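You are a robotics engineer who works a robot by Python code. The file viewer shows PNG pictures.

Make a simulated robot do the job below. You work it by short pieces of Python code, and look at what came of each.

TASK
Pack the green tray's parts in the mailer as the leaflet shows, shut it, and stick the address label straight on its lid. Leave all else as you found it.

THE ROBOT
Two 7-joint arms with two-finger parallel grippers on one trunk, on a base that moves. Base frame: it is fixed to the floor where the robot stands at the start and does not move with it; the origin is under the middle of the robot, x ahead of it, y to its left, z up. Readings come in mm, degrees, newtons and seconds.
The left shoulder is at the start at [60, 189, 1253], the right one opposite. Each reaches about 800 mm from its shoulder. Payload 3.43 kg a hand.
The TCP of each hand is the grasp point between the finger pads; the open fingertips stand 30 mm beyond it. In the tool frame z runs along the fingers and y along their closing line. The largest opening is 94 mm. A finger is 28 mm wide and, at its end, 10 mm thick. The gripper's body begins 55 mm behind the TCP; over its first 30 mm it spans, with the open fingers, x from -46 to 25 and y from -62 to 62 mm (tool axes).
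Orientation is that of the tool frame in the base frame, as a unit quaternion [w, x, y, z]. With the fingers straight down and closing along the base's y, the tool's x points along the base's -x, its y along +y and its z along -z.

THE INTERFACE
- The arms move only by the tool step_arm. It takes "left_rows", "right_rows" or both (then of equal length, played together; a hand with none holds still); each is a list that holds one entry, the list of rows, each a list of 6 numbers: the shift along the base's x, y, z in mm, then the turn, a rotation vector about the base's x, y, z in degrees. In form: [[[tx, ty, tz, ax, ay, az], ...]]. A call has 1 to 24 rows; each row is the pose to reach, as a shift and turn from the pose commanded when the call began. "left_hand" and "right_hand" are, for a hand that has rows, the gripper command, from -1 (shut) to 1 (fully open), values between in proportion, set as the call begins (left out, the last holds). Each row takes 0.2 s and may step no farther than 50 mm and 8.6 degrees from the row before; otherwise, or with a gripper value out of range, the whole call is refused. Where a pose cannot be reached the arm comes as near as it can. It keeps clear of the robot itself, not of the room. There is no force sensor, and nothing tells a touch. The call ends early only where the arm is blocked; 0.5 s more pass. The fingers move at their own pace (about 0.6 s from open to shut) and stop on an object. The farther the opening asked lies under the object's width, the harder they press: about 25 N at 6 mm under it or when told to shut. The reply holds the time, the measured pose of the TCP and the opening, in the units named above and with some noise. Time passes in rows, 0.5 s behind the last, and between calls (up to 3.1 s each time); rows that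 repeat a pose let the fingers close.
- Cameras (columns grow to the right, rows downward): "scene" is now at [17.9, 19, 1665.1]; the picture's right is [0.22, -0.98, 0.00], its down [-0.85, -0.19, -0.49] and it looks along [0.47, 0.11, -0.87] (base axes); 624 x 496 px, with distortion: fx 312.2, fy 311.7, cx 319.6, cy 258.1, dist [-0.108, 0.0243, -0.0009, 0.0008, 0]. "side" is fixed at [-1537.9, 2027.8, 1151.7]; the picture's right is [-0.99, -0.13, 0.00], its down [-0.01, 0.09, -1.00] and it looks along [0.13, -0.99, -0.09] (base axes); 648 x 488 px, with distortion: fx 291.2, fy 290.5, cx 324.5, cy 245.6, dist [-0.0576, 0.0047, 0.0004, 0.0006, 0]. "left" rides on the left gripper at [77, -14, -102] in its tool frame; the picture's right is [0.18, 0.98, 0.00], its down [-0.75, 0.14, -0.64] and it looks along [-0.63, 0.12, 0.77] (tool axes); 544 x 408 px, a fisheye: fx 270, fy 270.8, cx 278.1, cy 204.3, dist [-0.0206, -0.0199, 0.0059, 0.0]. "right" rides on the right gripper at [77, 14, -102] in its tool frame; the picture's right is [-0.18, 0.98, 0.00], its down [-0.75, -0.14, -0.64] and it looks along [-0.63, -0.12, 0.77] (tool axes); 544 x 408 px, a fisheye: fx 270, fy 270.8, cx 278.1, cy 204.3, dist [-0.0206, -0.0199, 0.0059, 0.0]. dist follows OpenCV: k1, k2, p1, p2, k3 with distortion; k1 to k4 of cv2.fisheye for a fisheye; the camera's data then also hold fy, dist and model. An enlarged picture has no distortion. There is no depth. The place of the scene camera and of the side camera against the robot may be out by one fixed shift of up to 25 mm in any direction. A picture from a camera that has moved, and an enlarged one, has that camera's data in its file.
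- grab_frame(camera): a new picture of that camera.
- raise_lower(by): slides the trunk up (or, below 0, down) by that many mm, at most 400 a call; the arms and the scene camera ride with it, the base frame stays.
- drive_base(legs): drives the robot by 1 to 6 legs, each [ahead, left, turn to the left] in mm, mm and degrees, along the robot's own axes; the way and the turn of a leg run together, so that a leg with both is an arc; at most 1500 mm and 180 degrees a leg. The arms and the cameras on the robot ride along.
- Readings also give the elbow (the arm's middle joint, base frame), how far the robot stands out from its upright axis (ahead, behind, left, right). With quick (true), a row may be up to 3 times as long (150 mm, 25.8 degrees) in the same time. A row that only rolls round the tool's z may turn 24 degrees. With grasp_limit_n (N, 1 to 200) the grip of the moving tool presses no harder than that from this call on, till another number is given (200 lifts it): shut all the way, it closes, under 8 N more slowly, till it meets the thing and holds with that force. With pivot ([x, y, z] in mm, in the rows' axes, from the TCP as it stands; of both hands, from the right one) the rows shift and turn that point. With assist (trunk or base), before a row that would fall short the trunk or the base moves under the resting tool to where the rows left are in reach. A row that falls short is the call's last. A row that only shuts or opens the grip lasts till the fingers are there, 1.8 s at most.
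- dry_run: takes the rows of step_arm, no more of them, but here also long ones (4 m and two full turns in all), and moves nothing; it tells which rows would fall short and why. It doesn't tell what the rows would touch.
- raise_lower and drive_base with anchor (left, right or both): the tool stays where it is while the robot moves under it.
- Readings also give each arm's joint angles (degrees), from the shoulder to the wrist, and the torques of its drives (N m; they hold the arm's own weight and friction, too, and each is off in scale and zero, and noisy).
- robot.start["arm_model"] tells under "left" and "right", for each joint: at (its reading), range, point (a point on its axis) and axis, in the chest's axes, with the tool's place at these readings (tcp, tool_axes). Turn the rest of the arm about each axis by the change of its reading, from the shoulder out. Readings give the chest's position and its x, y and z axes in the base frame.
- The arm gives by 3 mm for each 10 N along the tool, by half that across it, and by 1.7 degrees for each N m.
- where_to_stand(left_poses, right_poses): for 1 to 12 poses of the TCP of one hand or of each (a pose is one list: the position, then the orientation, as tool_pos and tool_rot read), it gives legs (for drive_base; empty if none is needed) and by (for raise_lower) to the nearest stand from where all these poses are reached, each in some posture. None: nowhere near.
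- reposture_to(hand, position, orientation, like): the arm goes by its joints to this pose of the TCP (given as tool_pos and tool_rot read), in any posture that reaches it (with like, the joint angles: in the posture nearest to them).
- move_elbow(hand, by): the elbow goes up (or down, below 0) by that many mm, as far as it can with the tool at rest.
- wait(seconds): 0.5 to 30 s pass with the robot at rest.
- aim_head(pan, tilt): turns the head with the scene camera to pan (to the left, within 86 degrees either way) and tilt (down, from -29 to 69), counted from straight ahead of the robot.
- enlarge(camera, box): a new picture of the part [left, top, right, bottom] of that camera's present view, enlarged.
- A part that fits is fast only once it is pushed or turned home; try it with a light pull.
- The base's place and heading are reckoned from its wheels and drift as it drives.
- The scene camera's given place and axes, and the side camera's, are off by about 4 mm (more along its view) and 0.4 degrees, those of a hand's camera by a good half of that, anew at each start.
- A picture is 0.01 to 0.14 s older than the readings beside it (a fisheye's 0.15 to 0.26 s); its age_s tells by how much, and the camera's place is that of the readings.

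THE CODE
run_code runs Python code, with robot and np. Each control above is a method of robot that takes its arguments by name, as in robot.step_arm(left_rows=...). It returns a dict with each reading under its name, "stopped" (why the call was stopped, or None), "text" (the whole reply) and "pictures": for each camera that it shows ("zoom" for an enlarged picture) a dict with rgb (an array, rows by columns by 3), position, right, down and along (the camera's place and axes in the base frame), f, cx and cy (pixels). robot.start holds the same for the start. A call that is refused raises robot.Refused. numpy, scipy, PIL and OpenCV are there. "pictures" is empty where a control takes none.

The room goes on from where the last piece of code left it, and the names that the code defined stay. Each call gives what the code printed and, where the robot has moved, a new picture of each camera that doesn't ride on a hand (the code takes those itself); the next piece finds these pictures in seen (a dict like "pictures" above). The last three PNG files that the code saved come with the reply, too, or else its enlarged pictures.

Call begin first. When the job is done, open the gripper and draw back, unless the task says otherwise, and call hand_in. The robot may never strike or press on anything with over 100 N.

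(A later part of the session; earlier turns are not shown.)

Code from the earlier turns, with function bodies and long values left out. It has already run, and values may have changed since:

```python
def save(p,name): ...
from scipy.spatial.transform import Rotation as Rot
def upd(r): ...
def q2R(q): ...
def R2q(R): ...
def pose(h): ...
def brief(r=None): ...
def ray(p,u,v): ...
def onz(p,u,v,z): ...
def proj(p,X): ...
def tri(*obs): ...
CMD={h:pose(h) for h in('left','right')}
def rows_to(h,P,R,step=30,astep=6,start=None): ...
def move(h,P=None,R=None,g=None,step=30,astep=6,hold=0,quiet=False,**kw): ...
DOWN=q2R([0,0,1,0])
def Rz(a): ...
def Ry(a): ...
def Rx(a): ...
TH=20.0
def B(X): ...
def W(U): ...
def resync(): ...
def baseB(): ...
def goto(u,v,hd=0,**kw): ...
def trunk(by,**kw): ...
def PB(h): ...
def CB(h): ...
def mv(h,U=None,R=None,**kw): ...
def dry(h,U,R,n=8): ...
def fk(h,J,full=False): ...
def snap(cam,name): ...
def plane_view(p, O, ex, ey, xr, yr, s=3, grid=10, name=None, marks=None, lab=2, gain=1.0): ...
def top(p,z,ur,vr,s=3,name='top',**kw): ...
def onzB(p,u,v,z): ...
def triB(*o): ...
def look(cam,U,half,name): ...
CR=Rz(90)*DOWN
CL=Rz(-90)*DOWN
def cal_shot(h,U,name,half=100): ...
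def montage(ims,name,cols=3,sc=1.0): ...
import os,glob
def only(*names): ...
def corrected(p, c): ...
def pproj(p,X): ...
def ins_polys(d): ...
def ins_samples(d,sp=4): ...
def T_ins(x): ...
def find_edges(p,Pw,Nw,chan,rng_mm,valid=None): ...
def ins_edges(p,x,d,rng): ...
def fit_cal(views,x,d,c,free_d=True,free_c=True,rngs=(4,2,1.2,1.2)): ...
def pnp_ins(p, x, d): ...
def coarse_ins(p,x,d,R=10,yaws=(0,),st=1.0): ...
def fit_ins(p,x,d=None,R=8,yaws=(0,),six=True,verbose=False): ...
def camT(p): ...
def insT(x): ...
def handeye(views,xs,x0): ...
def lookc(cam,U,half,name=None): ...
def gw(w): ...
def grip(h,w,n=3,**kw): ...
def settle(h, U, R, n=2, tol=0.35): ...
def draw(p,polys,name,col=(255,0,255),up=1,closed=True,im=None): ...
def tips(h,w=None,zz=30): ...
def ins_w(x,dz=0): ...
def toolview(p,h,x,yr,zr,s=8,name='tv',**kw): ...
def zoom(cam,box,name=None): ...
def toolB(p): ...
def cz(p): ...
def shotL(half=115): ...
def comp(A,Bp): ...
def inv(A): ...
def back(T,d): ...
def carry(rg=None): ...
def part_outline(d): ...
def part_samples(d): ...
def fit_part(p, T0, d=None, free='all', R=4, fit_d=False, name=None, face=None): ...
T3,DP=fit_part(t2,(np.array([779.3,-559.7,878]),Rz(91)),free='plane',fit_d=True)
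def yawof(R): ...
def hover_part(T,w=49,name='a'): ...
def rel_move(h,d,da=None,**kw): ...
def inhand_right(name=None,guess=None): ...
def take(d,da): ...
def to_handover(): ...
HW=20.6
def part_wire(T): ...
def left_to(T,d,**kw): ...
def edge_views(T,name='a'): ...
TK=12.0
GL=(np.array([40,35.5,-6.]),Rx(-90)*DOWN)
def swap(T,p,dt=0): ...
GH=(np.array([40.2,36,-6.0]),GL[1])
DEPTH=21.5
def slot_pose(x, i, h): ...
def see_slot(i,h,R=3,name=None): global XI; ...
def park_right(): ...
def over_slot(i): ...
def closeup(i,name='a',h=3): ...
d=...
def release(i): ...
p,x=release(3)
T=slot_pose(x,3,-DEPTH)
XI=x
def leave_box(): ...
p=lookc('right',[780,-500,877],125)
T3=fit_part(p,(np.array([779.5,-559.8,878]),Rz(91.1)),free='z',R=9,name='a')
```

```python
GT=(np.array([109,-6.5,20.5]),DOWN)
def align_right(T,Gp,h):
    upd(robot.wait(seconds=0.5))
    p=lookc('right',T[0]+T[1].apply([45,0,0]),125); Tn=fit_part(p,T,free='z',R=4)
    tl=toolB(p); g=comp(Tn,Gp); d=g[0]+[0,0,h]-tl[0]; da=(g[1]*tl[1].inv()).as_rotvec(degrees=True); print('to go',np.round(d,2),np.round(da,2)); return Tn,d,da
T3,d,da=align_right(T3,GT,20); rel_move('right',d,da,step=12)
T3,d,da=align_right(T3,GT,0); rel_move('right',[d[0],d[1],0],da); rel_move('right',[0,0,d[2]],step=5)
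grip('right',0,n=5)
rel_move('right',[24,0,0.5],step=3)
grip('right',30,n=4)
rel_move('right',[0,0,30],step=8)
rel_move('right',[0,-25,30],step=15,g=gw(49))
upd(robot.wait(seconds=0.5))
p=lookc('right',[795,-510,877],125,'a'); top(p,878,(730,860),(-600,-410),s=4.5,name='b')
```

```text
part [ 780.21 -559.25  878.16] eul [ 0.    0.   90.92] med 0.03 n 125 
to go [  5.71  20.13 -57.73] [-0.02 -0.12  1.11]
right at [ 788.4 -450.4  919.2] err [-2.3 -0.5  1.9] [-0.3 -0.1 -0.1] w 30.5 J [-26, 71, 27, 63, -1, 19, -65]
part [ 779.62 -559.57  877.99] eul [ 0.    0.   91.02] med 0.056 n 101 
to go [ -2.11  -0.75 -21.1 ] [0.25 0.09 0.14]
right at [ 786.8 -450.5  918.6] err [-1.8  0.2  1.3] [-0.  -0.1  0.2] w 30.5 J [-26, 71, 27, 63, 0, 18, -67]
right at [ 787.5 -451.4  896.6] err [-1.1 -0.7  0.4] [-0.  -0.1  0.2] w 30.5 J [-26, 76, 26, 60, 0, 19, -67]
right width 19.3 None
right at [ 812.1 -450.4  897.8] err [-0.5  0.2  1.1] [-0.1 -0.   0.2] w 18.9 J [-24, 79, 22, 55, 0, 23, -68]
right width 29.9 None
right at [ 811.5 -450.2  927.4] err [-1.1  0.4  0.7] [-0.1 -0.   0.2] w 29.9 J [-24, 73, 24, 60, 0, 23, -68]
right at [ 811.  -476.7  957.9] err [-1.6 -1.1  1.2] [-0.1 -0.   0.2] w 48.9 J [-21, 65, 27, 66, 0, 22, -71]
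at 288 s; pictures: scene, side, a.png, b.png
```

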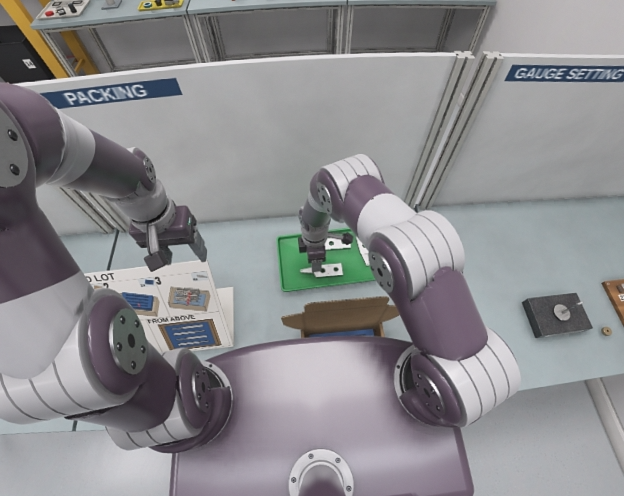

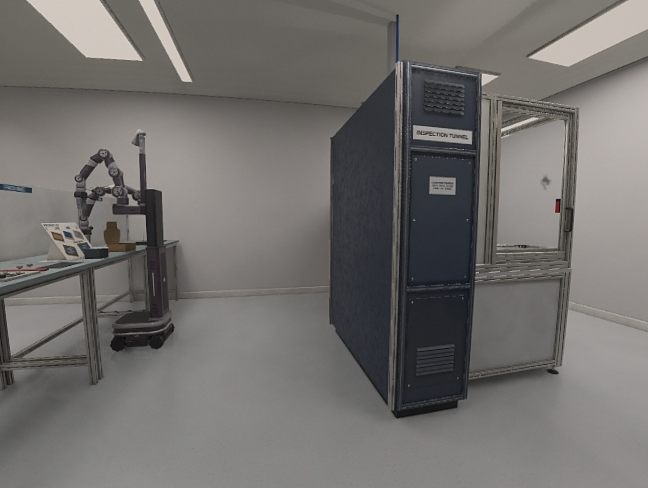

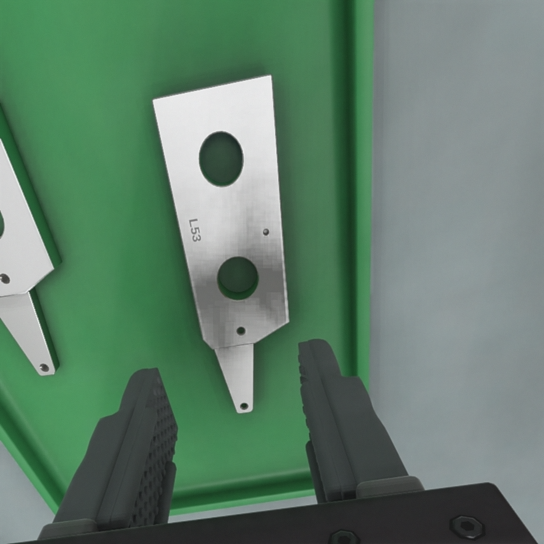

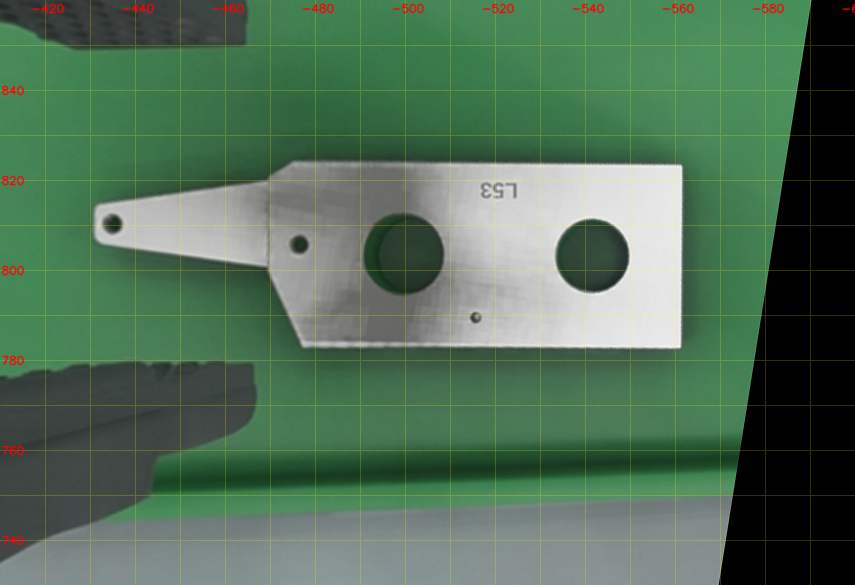

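```python
T3=fit_part(p,(np.array([803,-561.5,878]),Rz(89.5)),free='z',R=4)
Tn,d,da=hover_part(T3,name='b')
G=take(d,da)
```

```text
part [ 803.06 -561.4   878.79] eul [ 0.    0.   89.56] med 0.034 n 125 
right at [ 801.1 -485.6  971. ] err [-2.5  0.8  2.5] [ 0.2 -0.   0.1] w 48.9 J [-20, 61, 29, 71, 0, 20, -70]
right at [ 802.5 -486.9  924.5] err [-1.2 -0.5  1. ] [0.1 0.1 0.1] w 48.9 J [-20, 70, 27, 64, 0, 19, -70]
part [ 804.47 -560.7   878.67] eul [ 0.    0.   89.54] med 0.055 n 125 
to go [  3.02   0.13 -26.2 ] [-0.   -0.11 -0.18]
right at [ 805.7 -487.8  924.1] err [-1.  -1.5  0.6] [-0.1 -0.2 -0.1] w 48.9 J [-20, 70, 27, 63, 0, 19, -69]
right at [ 805.2 -486.4  898.6] err [-1.5 -0.2  1.3] [-0.  -0.  -0.1] w 48.9 J [-20, 76, 26, 59, 0, 19, -70]
part [ 805.26 -561.38  876.59] eul [-0.82 -0.34 89.77] med 0.061 n 125 
tool in part frame [74.85 -1.02 21.04] [ 0.56  0.48 -0.37]
right width 41.5 None
part [ 805.16 -561.08  876.71] eul [-0.02 -0.13 89.5 ] med 0.052 n 123 
tool in part frame [74.76 -0.29 21.18] [-0.12  0.34 -0.1 ]
right at [ 804.8 -487.1  933.1] err [-1.8 -0.9  0.8] [-0. -0.  0.] w 41.5 J [-20, 68, 27, 65, 0, 20, -70]
part [ 805.04 -562.    913.24] eul [ 0.62  0.06 89.33] med 0.053 n 108 
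tool in part frame [74.62 -0.07 21.23] [-0.54  0.08 -0.05]
at 297 s; pictures: scene, side, b.png, a.png
```

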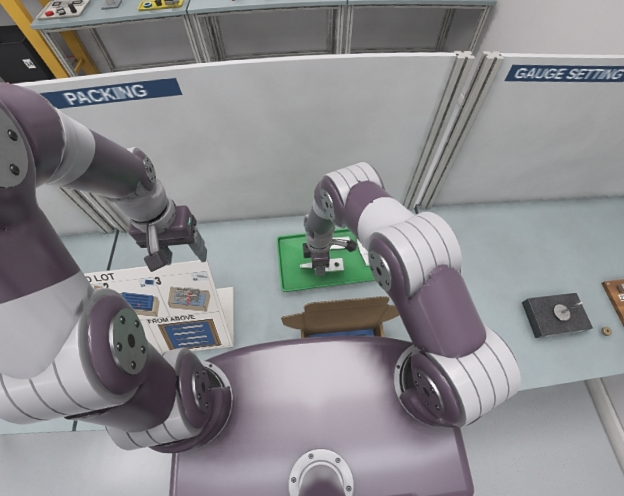

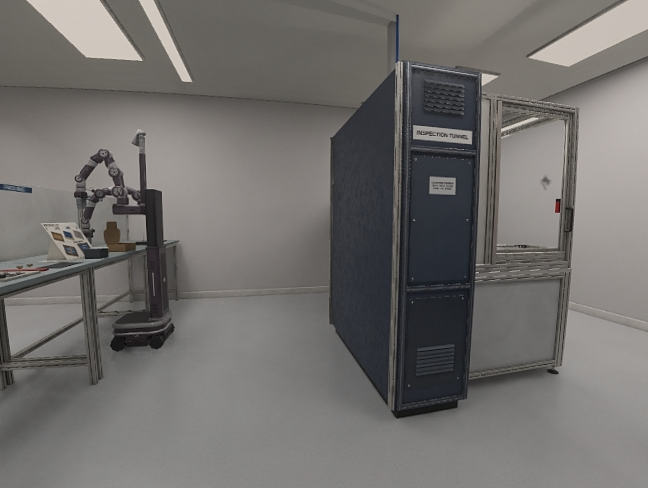

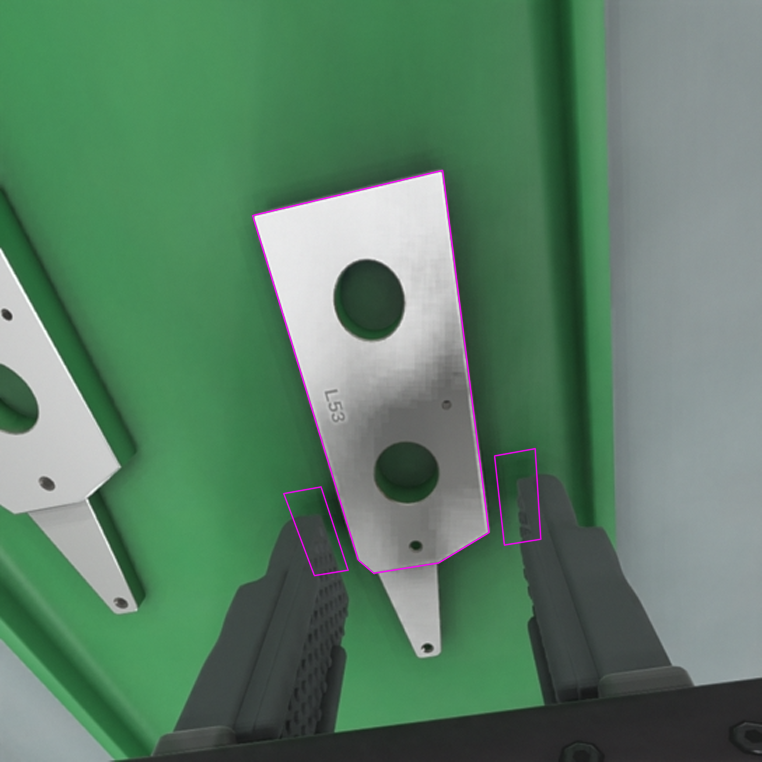

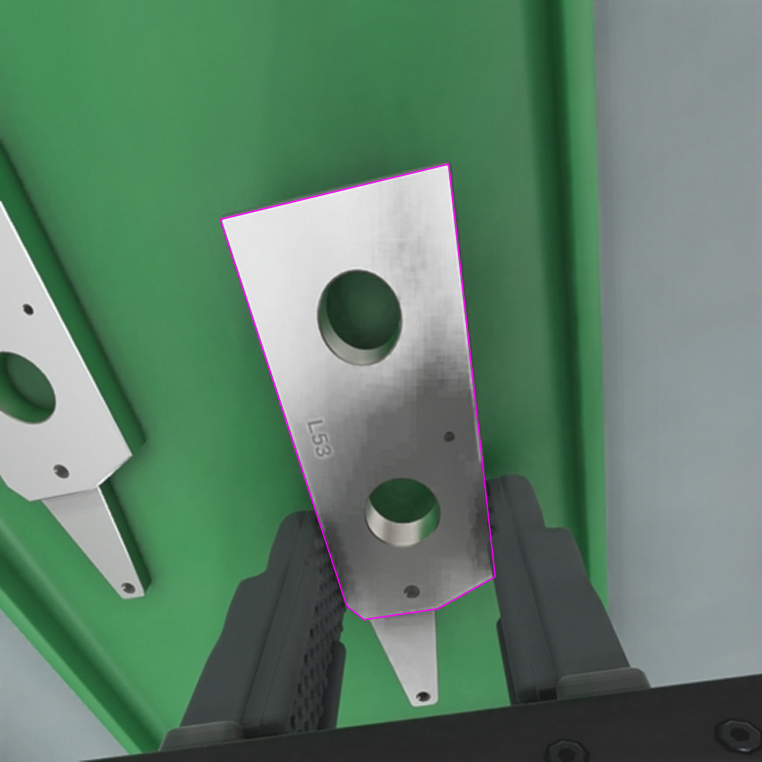

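```python
to_handover()
G2=inhand_right('b',inv(G))
Tp=comp(PB('right'),inv((G[0],DOWN)))
left_to(Tp,25,step=15); upd(robot.wait(seconds=0.5))
p=edge_views(Tp)
```

```text
right at [ 806.1 -485.9 1001.4] err [-0.5  0.4  1.4] [-0. -0.  0.] w 41.5 J [-20, 55, 29, 74, 0, 22, -70]
right at [ 813.4 -592.1 1151.4] err [-1.6 -1.3  1.4] [-0.1 -0.1 -0. ] w 41.5 J [-6, 31, 27, 90, 0, 32, -85]
right at [ 785.2 -601.  1254.6] err [-4.8 -0.1 -0.4] [-0.  -0.2 -0.2] w 41.5 J [-5, 16, 22, 97, 0, 44, -86]
right at [ 693.9 -612.5 1260.2] err [-1.  -1.6  0.2] [-0.  -0.2 -0.2] w 41.5 J [-4, -1, 27, 117, 0, 37, -87]
base [ 102.5 -448.    -0.1] stopped None out [397.0, 243.0, 282.0, 272.0]
right at [ 473.1 -602.  1180.7] err [ 3.1 -2.   0.7] [0.2 0.1 0. ] w 41.5 J [-7, 11, 34, 111, 0, 24, 6]
right at [ 479.  -471.8 1090.6] err [ 4.  -1.2  0. ] [0.2 0.1 0.1] w 41.5 J [-4, 21, 67, 77, 80, 46, -70]
left at [ 441.  -375.6 1145.9] err [1.  0.6 0.5] [-0.  -0.1  0.2] w 30.1 J [6, 25, 38, 113, 81, 46, -85]
part [ 404.14 -456.35 1077.19] eul [46.69  0.42  0.04] med 0.047 n 67 
tool in part frame [74.7   0.11 20.67] [-1.56 -0.14  0.06]
left at [ 444.3 -410.5 1112.7] err [ 1.  -0.3 -2.2] [0.1 0.1 0.1] w 30.1 J [-1, 30, 42, 108, 90, 45, -88]
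left tool in assumed part frame [40.13 58.58 -6.36] [ 0.12 -0.05 -0.04]
at 319 s; pictures: scene, side, b.png, a.png
```

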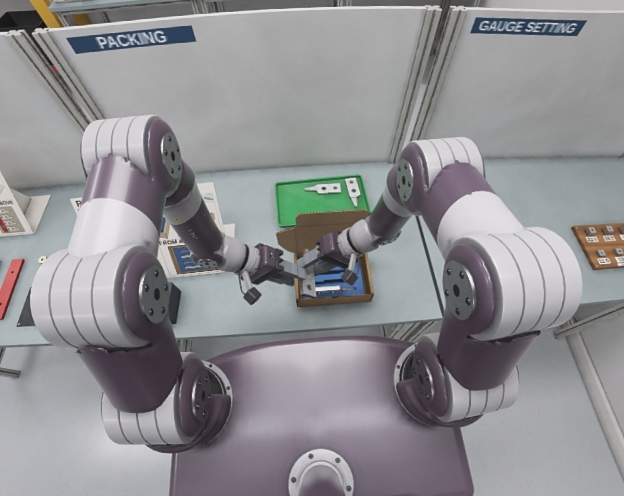

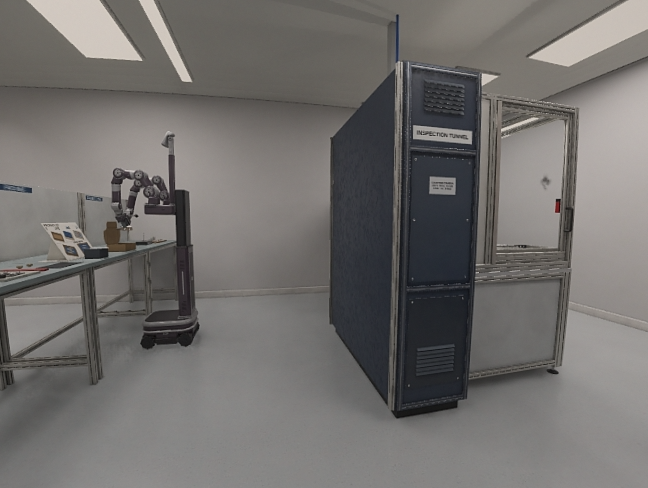

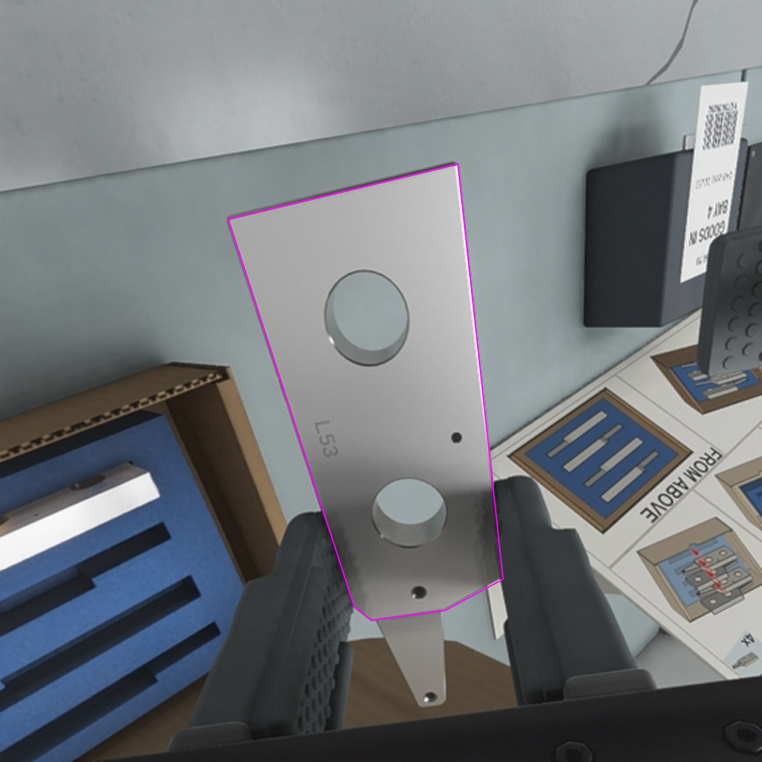

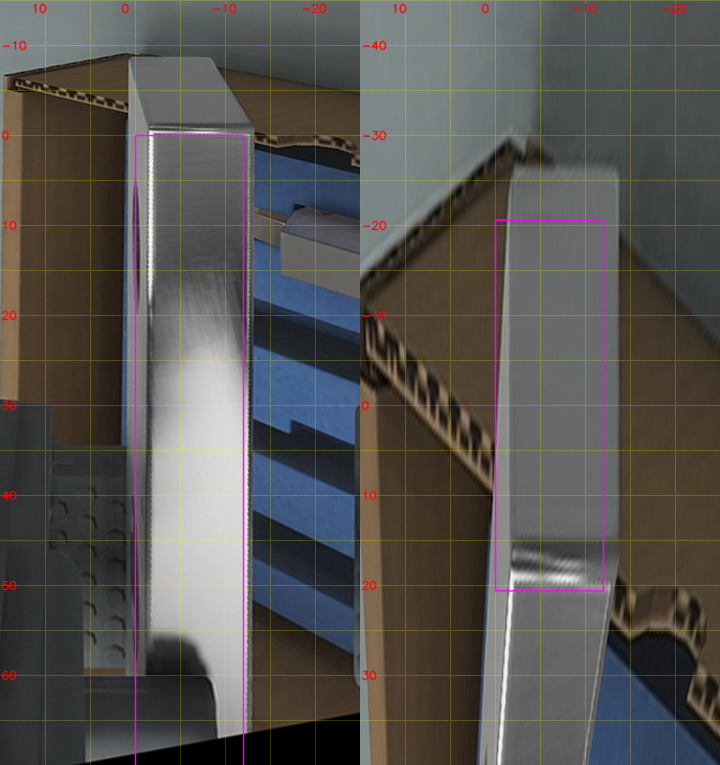

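```python
def shifted(T,ds,dw,dt): return comp(T,(np.array([ds,dw,dt],float),Rot.identity()))
T2_=swap(shifted(Tp,-0.8,-1.5,-1.1),p)
def inhand_left(name='a'):
    upd(robot.wait(seconds=0.5))
    P,R=PB('left'); q=lookc('left',P+R.apply([30,0,20]),70)
    T=comp(toolB(q),inv(GH))
    a=plane_view(q,T[0]+T[1].apply([0,HW,0]),T[1].apply([0,0,1]),T[1].apply([1,0,0]),(15,-25),(-15,70),s=9,grid=5,name='t',marks=[[(0,0),(-TK,0),(-TK,84),(0,84)]])
    b=plane_view(q,T[0],T[1].apply([0,0,1]),T[1].apply([0,1,0]),(15,-25),(-45,40),s=9,grid=5,name='t',marks=[[(0,HW),(-TK,HW),(-TK,-HW),(0,-HW)]])
    os.remove('t.png'); montage([a,b],name,2)
GH=(np.array([40.2,36,-6.3]),GL[1])
inhand_left('b')
park_right(); over_slot(2)
mv('left',*comp(slot_pose(XI,2,45),GH),step=15)
d,da,p=see_slot(2,45,R=9,name='a')
```

```text
left at [ 445.1 -428.8 1096. ] err [ 2.8 -1.8 -0.9] [0.2 0.  0.2] w 30.1 J [-5, 32, 44, 104, 95, 45, -90]
left width 11.5 None
right width 58.5 None
right at [ 478.3 -504.5 1122. ] err [ 3.3 -2.1 -0.4] [ 0.2  0.4 -0.2] w 58.5 J [2, 16, 65, 83, 73, 48, -68]
right at [ 471.4 -610.9 1191.7] err [ 1.4 -0.9  1.7] [ 0.3 -0.1 -0.2] w 58.5 J [-5, 8, 36, 110, 1, 26, 4]
right at [ 443.3 -721.2 1221. ] err [ 3.3 -1.2  1. ] [ 0.5  0.  -0.2] w 58.5 J [17, 2, 34, 114, 1, 30, -17]
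left at [ 472.3 -471.2 1120.8] err [ 2.3 -1.2  0.8] [0.  0.1 0.1] w 11.5 J [-34, 50, -9, 120, 0, 18, 35]
left at [ 506.  -557.4 1069. ] err [ 1.  -2.2 -1.2] [-0.1  0.2 -0.1] w 11.5 J [-41, 65, -9, 96, 0, 27, 130]
left at [ 516.9 -556.4  993.3] err [ 2.  -1.3 -1.9] [-0.1  0.2 -0.1] w 11.5 J [-40, 77, -7, 86, 0, 24, 129]
insert [ 531.45 -530.54  892.66   -0.65    0.11    0.12] med 0.07 n 245
to go [-0.35 -1.59 -0.46] [0.05 0.04 0.12]
at 337 s; pictures: scene, side, b.png, a.png
```

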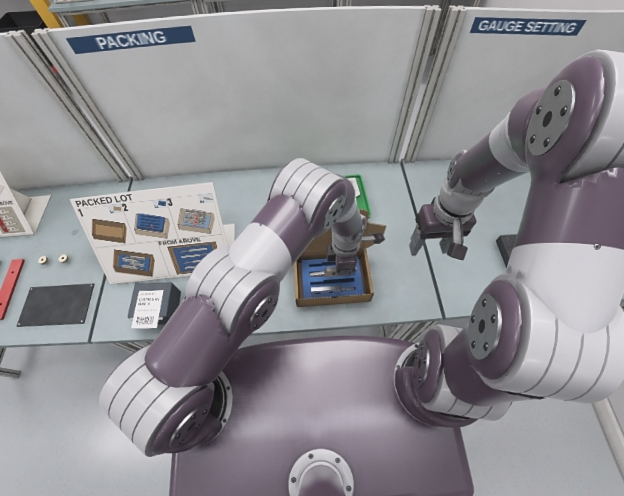

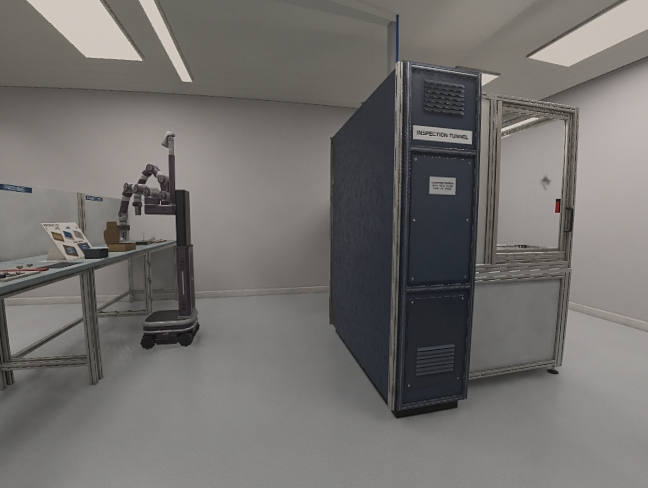

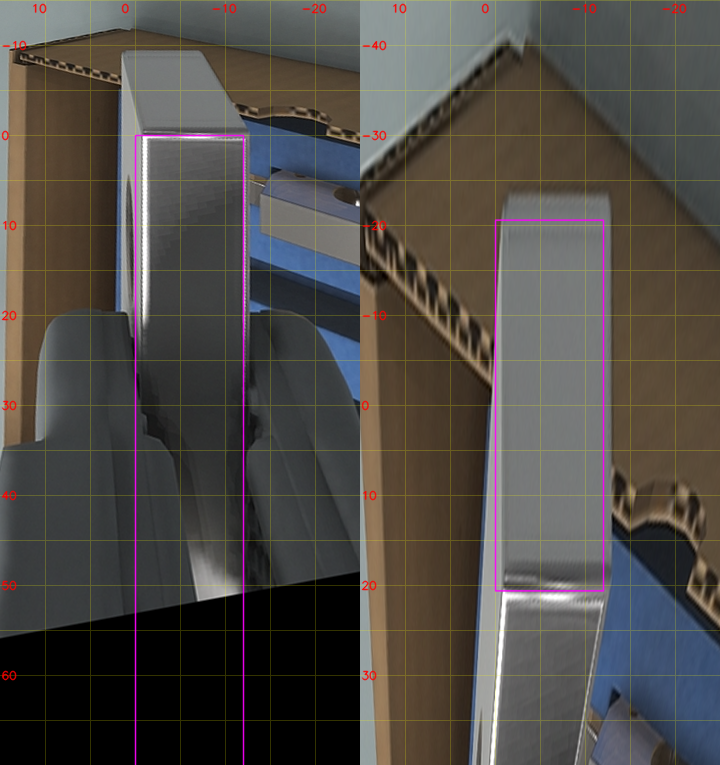

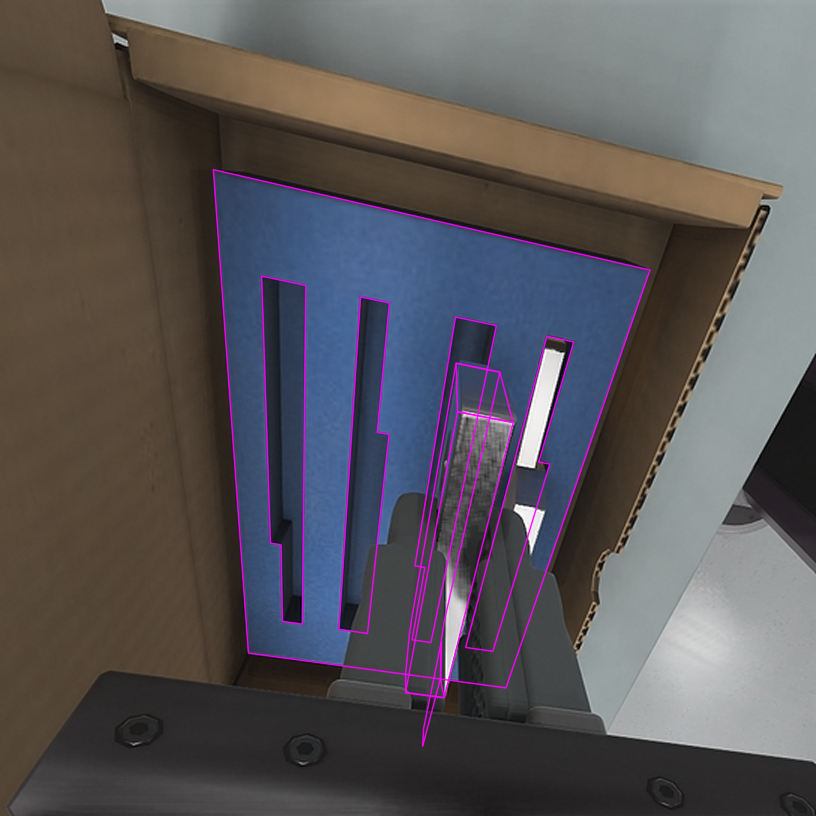

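```python
GH=(np.array([40.7,36,-5.6]),GL[1])
def approach(i,d,da):
    rel_move('left',d+[0,0,-35],da,step=8)
    d,da,p=see_slot(i,3); rel_move('left',d,da,step=4)
    d,da,p=see_slot(i,3)
    if abs(d[0])>0.3 or abs(d[1])>0.6:
        rel_move('left',d,da,step=4); d,da,p=see_slot(i,3)
    closeup(i); lookc('scene',XI[:3],40,'b'); return d
d=approach(2,d,da)
```

```text
left at [ 515.9 -558.1  960.2] err [ 1.4 -1.3  0.5] [-0.2  0.1 -0.2] w 11.5 J [-40, 82, -6, 81, 0, 23, 129]
insert [ 531.17 -530.92  894.35   -0.73    0.03    0.27] med 0.06 n 227
to go [ 1.3   1.93 -7.78] [ 0.   -0.14  0.07]
left at [ 515.9 -558.4  951.3] err [ 0.1 -3.6 -0.6] [-0.2  0.3 -0.3] w 11.5 J [-40, 84, -6, 80, 0, 23, 129]
insert [ 531.69 -531.2   893.18   -0.72    0.08    0.34] med 0.059 n 220
to go [ 0.   -0.28  0.85] [ 0.07 -0.1   0.1 ]
at 340 s; pictures: scene, side, a.png, b.png
```

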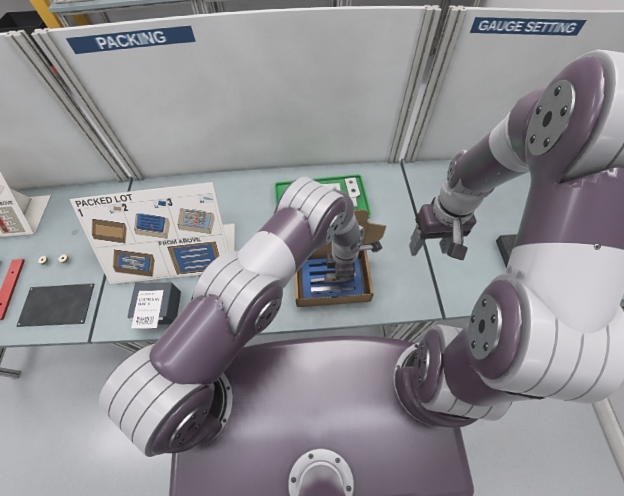

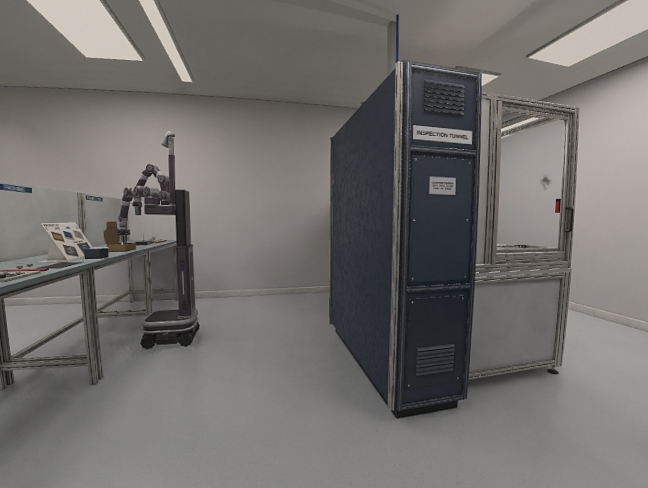

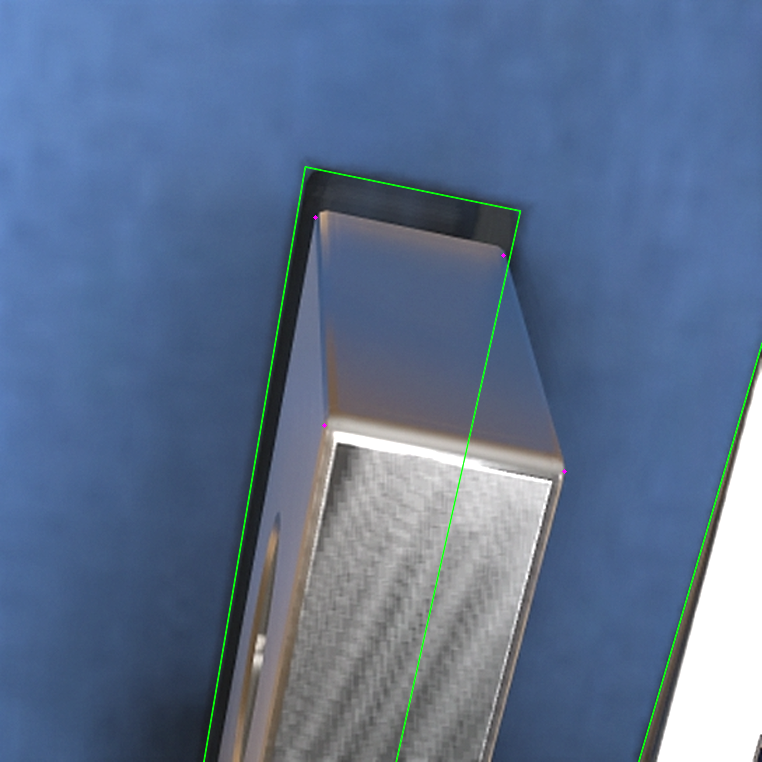

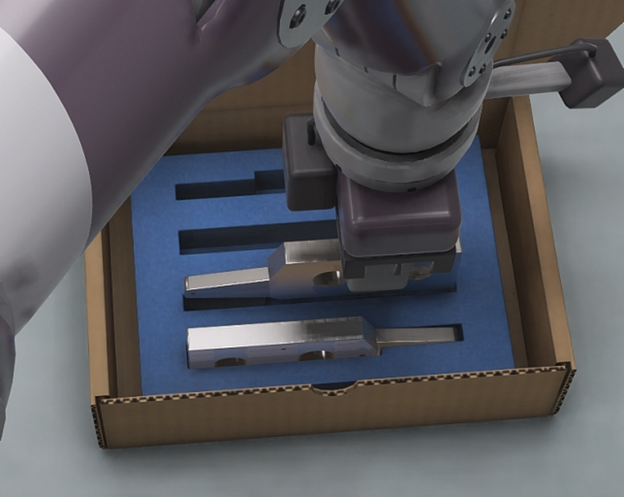

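```python
def seat(i,d):
    rel_move('left',[0,0,-11+d[2]],step=2.5)
    d,da,p=see_slot(i,-8)
    if abs(d[2])>1.6: raise RuntimeError('not going in')
    rel_move('left',[0,0,-12.5+d[2]],step=3)
    d,da,p=see_slot(i,-20.5)
    closeup(i,'b',h=-20.5)
    if d[2]<-1.6: raise RuntimeError('not down')
    return release(i)
p,XI=seat(2,d)
lookc('scene',XI[:3],40,'c')
```

```text
left at [ 515.2 -556.8  939.6] err [-0.6 -2.  -2.2] [-0.2  0.3 -0.3] w 11.5 J [-40, 86, -6, 78, 0, 23, 129]
insert [ 531.65 -531.42  893.35   -0.74    0.16    0.28] med 0.052 n 207
to go [ 0.   -0.93  0.62] [-0.01 -0.02  0.1 ]
left at [ 516.5 -556.2  928.6] err [ 0.7 -1.4 -1.3] [0.1 0.3 0.2] w 11.5 J [-40, 88, -6, 76, 0, 23, 130]
insert [ 531.15 -531.71  892.72   -0.78    0.11    0.3 ] med 0.045 n 189
to go [-0.07 -0.7  -0.84] [-0.16 -0.18 -0.34]
left width 18.4 None
left at [ 516.9 -556.1  953.6] err [ 1.  -1.3 -1.3] [0.2 0.4 0.2] w 18.4 J [-40, 83, -6, 79, 0, 24, 130]
left at [ 504.8 -556.2 1004.6] err [-0.2 -1.4 -0.3] [0.1 0.3 0.2] w 18.4 J [-41, 73, -4, 89, 0, 23, 130]
left width 60.0 None
insert [ 530.72 -530.62  893.33   -0.67    0.03    0.01] med 0.05 n 242
at 349 s; pictures: scene, side, b.png, a.png, c.png
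```

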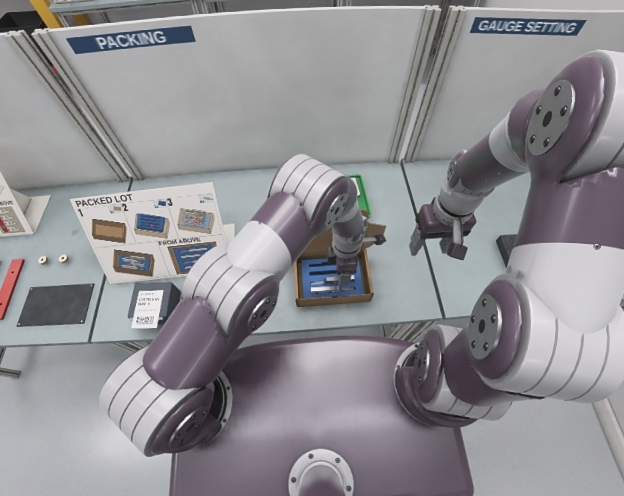

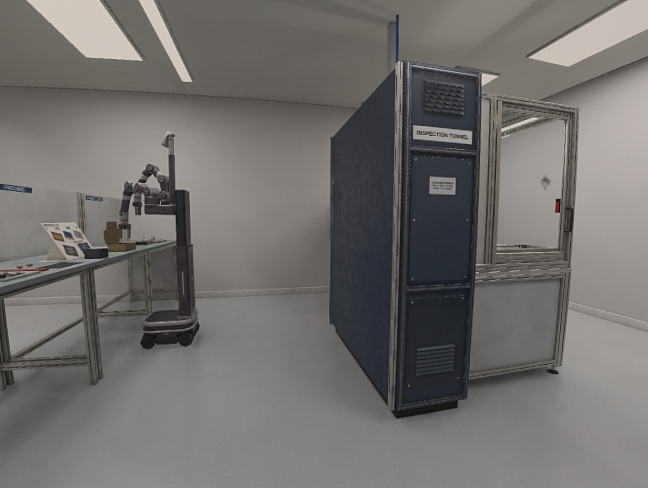

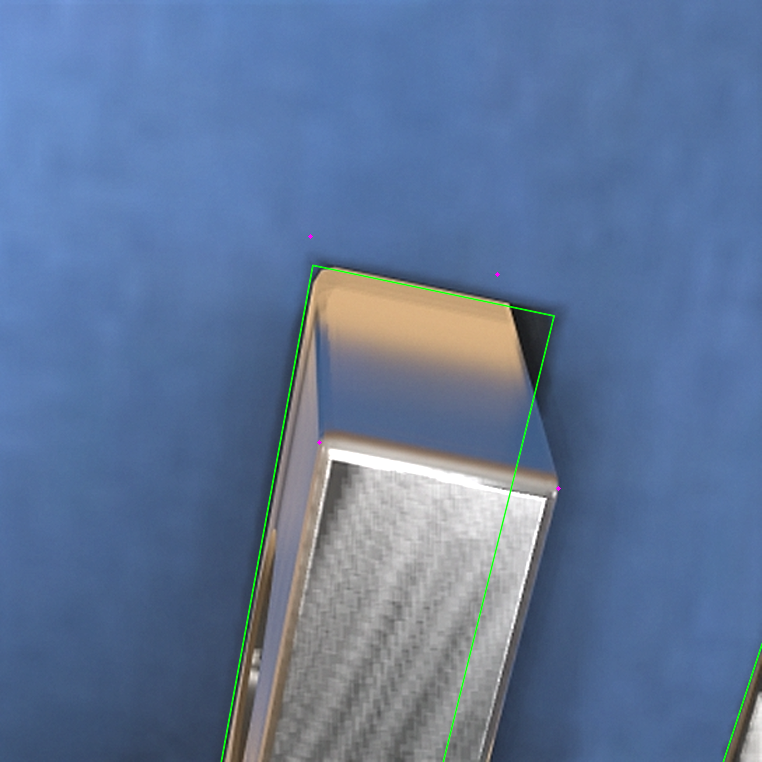

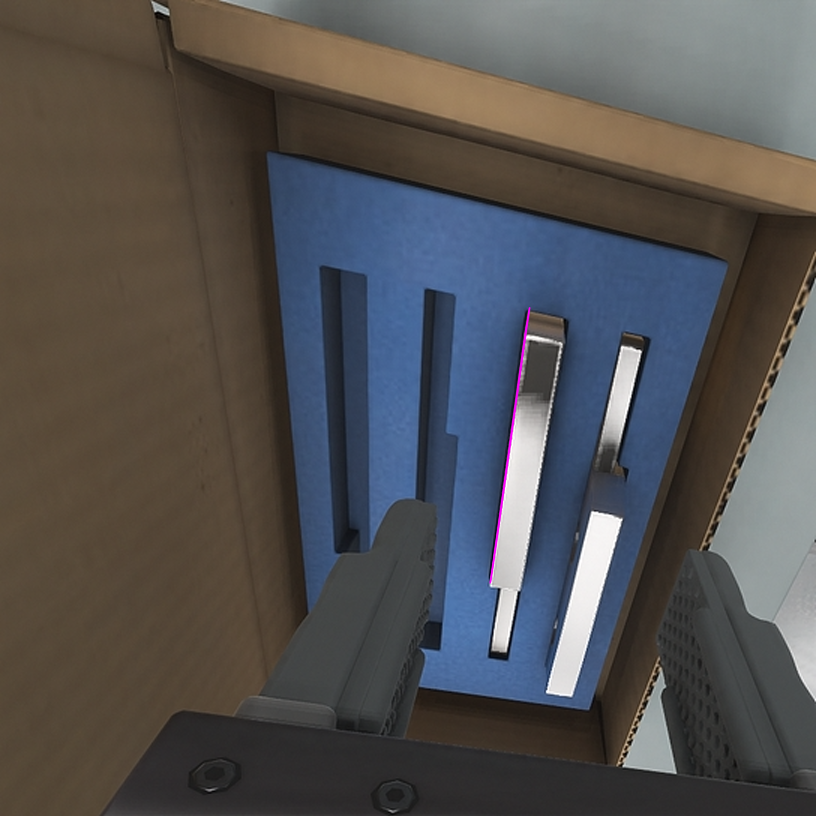

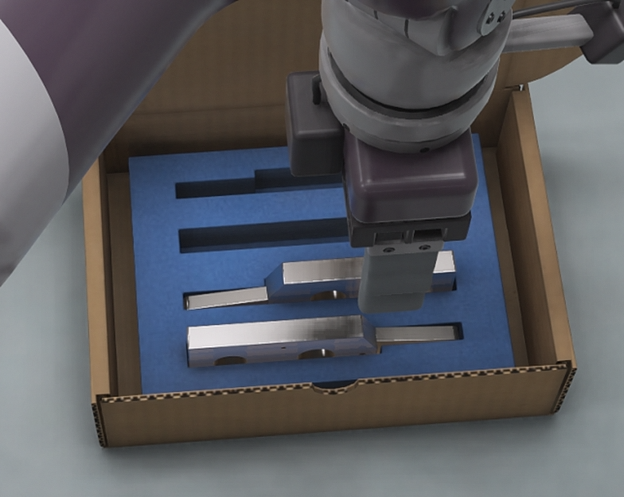

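```python
mv('left',[480,-525,1090],CR,step=25,g=-1)
mv('left',[480,-527,1090],DOWN)
RP=Ry(-45)*DOWN
mv('left',[530,-527,1070],RP,step=20,astep=4)
upd(robot.wait(seconds=0.5))
q=cz(zoom('left',[60,100,480,400])); P,R=toolB(q)
plane_view(q,P+R.apply([22,0,0]),R.apply([0,1,0]),R.apply([0,0,1]),(-75,75),(0,-95),s=5,name='b',gain=2)
lookc('scene',[600,-527,1000],70,'a')
```

```text
left at [ 480.4 -525.4 1089.6] err [ 0.4 -0.4 -0.4] [0.1 0.2 0.1] w 0.0 J [-40, 56, -3, 105, 0, 22, 130]
left at [ 481.8 -528.  1089.4] err [ 1.8 -1.  -0.6] [ 0.2  0.1 -0.2] w 0.0 J [-40, 54, 0, 104, 0, 22, 40]
left at [ 531.  -528.6 1069.7] err [ 1.  -1.6 -0.3] [0.  0.2 0.2] w 0.0 J [-50, 37, 52, 78, -118, 38, 164]
at 357 s; pictures: scene, side, b.png, a.png
```

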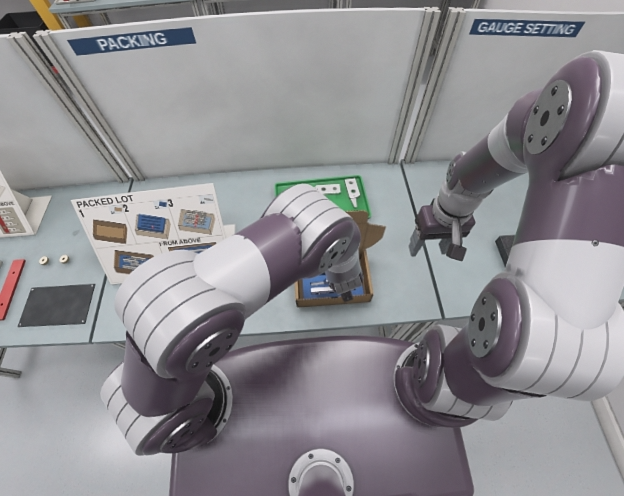

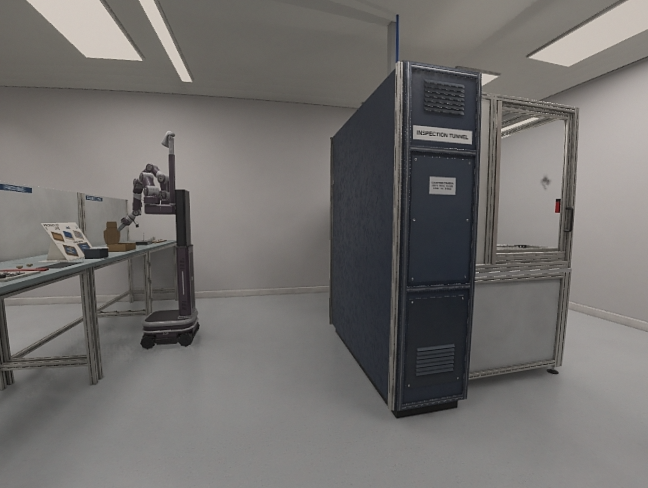

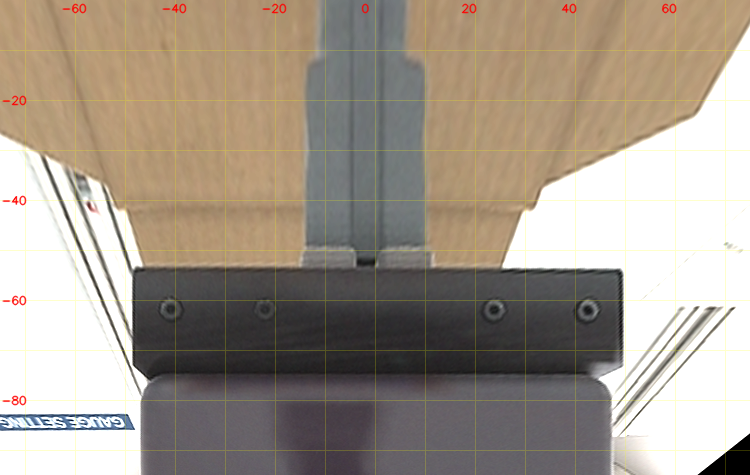

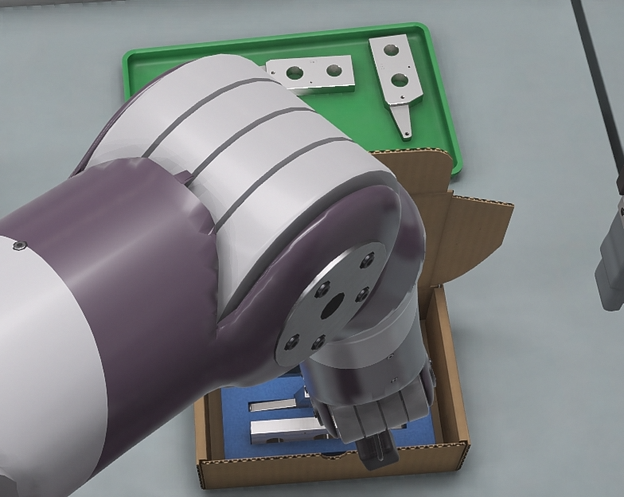

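```python
HU,HZ=603.0,925.5
def path(h,pts,g=None,hold=0,check=True,**kw):
    # pts: list of (U,R) in the bench frame, one row each
    out=None
    for k in range(0,len(pts),24):
        p0,R0=CMD[h]; seg=pts[k:k+24]
        rows=[[float(x) for x in np.r_[W(U)-p0,(Rz(TH)*R*R0.inv()).as_rotvec(degrees=True)]] for U,R in seg]
        a={h+'_rows':[rows]}
        if g is not None: a[h+'_hand']=g
        r=upd(robot.step_arm(**a,**kw)); CMD[h]=(W(seg[-1][0]),Rz(TH)*seg[-1][1])
        pm,Rm=PB(h); e=pm-seg[-1][0]; ea=(Rm*seg[-1][1].inv()).as_rotvec(degrees=True)
        if r['stopped'] or np.linalg.norm(e)>8 or np.linalg.norm(ea)>4:
            print('SHORT',r['stopped'],e,ea,[l for l in r['text'].split('\n') if not any(l.startswith(k) for k in ('left_','right_','time','trunk','robot','stands','chest','head'))])
            CMD[h]=pose(h)
            if check: raise RuntimeError('short')
    print(h,'at',np.round(pm,1),'err',np.round(e,1),np.round(ea,1),'w',r[h+'_gripper_width'],'J',np.round(r[h+'_joint angles']).astype(int).tolist())
def lidpush(th): return np.array([HU+120*np.sin(np.radians(th))-1.5-30,-527,HZ+120*np.cos(np.radians(th))+13])
def sideview(p,v,name,s=2.5): return plane_view(p,[0,v,0],[1,0,0],[0,0,1],(780,420),(1160,850),s=s,name=name)
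mv('left',lidpush(-5),RP,step=12)
path('left',[(lidpush(t),RP) for t in np.arange(-2,41,3)])
pa=lookc('scene',[620,-527,1000],75,'a')
path('left',[(lidpush(t),RP) for t in np.arange(37,-10,-4)])
upd(robot.wait(seconds=1))
pb=lookc('scene',[620,-527,1000],75,'b')
zoom('side',[100,205,170,265],'c')
```

```text
left at [ 563.5 -528.2 1057.9] err [ 2.5 -1.2 -0.1] [0.2 0.2 0.1] w 0.0 J [-46, 42, 50, 73, -119, 36, 161]
left at [ 650.  -528.2 1030.5] err [ 1.3 -1.2  0.1] [ 0.  -0.   0.1] w 0.0 J [-38, 58, 39, 58, -116, 29, 148]
left at [ 558.5 -528.6 1057.2] err [ 1.6 -1.6 -0.4] [0.1 0.2 0.1] w 0.0 J [-47, 41, 52, 72, -119, 36, 161]
at 365 s; pictures: scene, side, a.png, b.png, c.png
```

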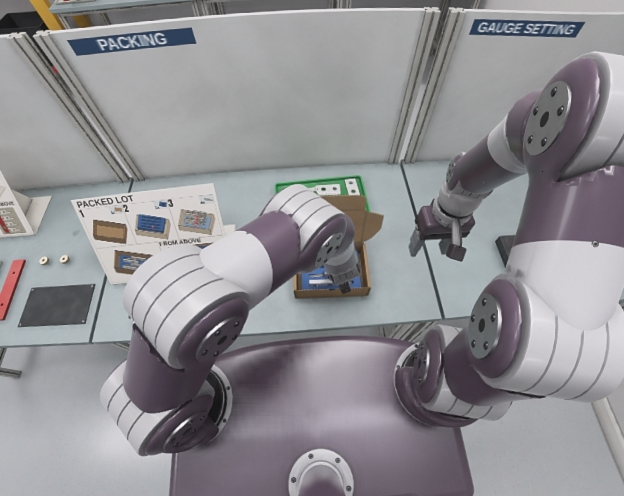

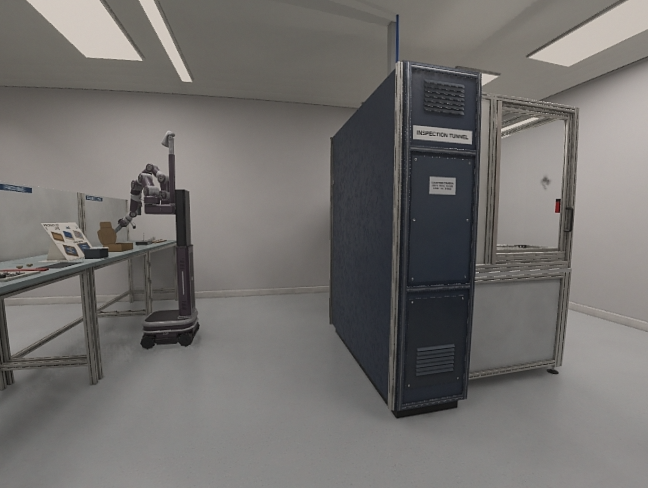

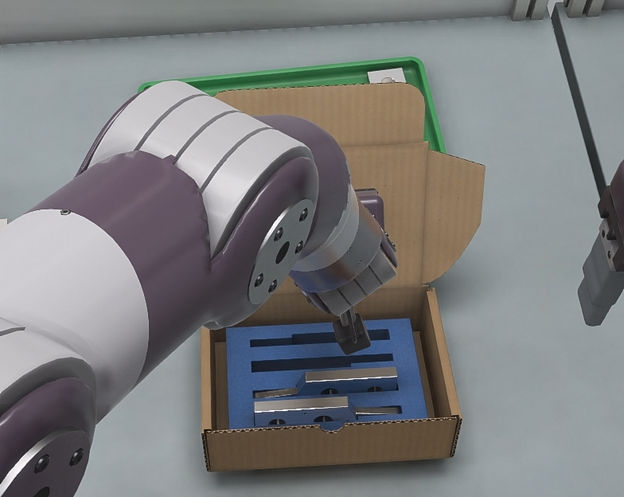

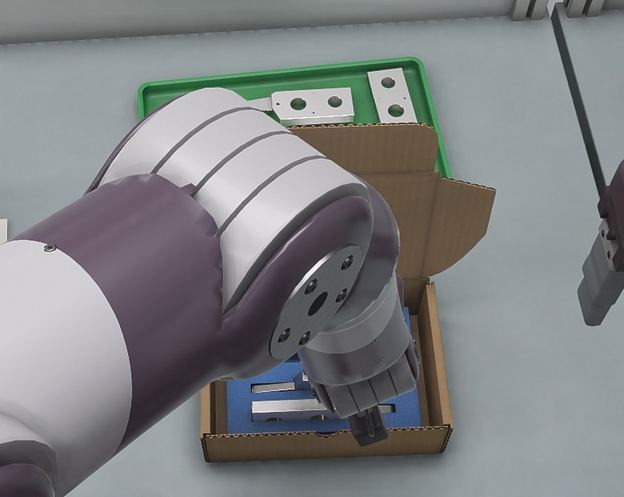

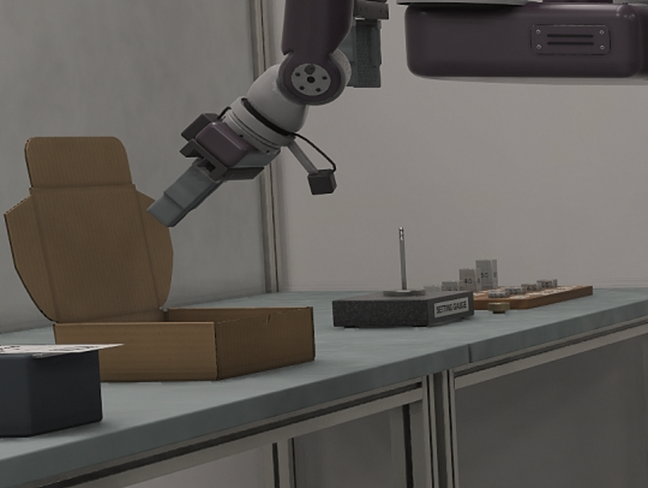

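```python
mv('left',[500,-527,1080],RP,step=20)
mv('left',[480,-520,1090],DOWN,step=20,astep=4)
mv('left',[490,-480,1060],CL,step=25,g=1)
upd(robot.wait(seconds=0.5))
p=lookc('left',XI[:3],125); x=fit_ins(p,XI,R=16,yaws=(-3,-1.5,0,1.5,3),verbose=True); XI=x
top(p,926,(430,640),(-660,-390),name='a')
q=cz(zoom('left',[200,0,544,300],'b'))
sideview(pb,-683,'c')
```

```text
left at [ 500.4 -528.1 1079.7] err [ 0.4 -1.1 -0.3] [0.  0.1 0.1] w 0.0 J [-54, 31, 57, 81, -115, 39, 166]
left at [ 481.  -521.8 1088.7] err [ 1.  -1.8 -1.3] [0.2 0.1 0.3] w 0.0 J [-39, 59, -8, 109, -1, 21, 40]
left at [ 491.3 -482.3 1058.3] err [ 1.3 -2.3 -1.7] [ 0.1 -0.1 -0. ] w 94.0 J [-34, 60, -3, 108, 0, 15, -56]
insert [ 530.29 -528.37  893.23   -2.47    0.37   -0.39] med 0.04 n 110
at 373 s; pictures: scene, side, a.png, b.png, c.png
```

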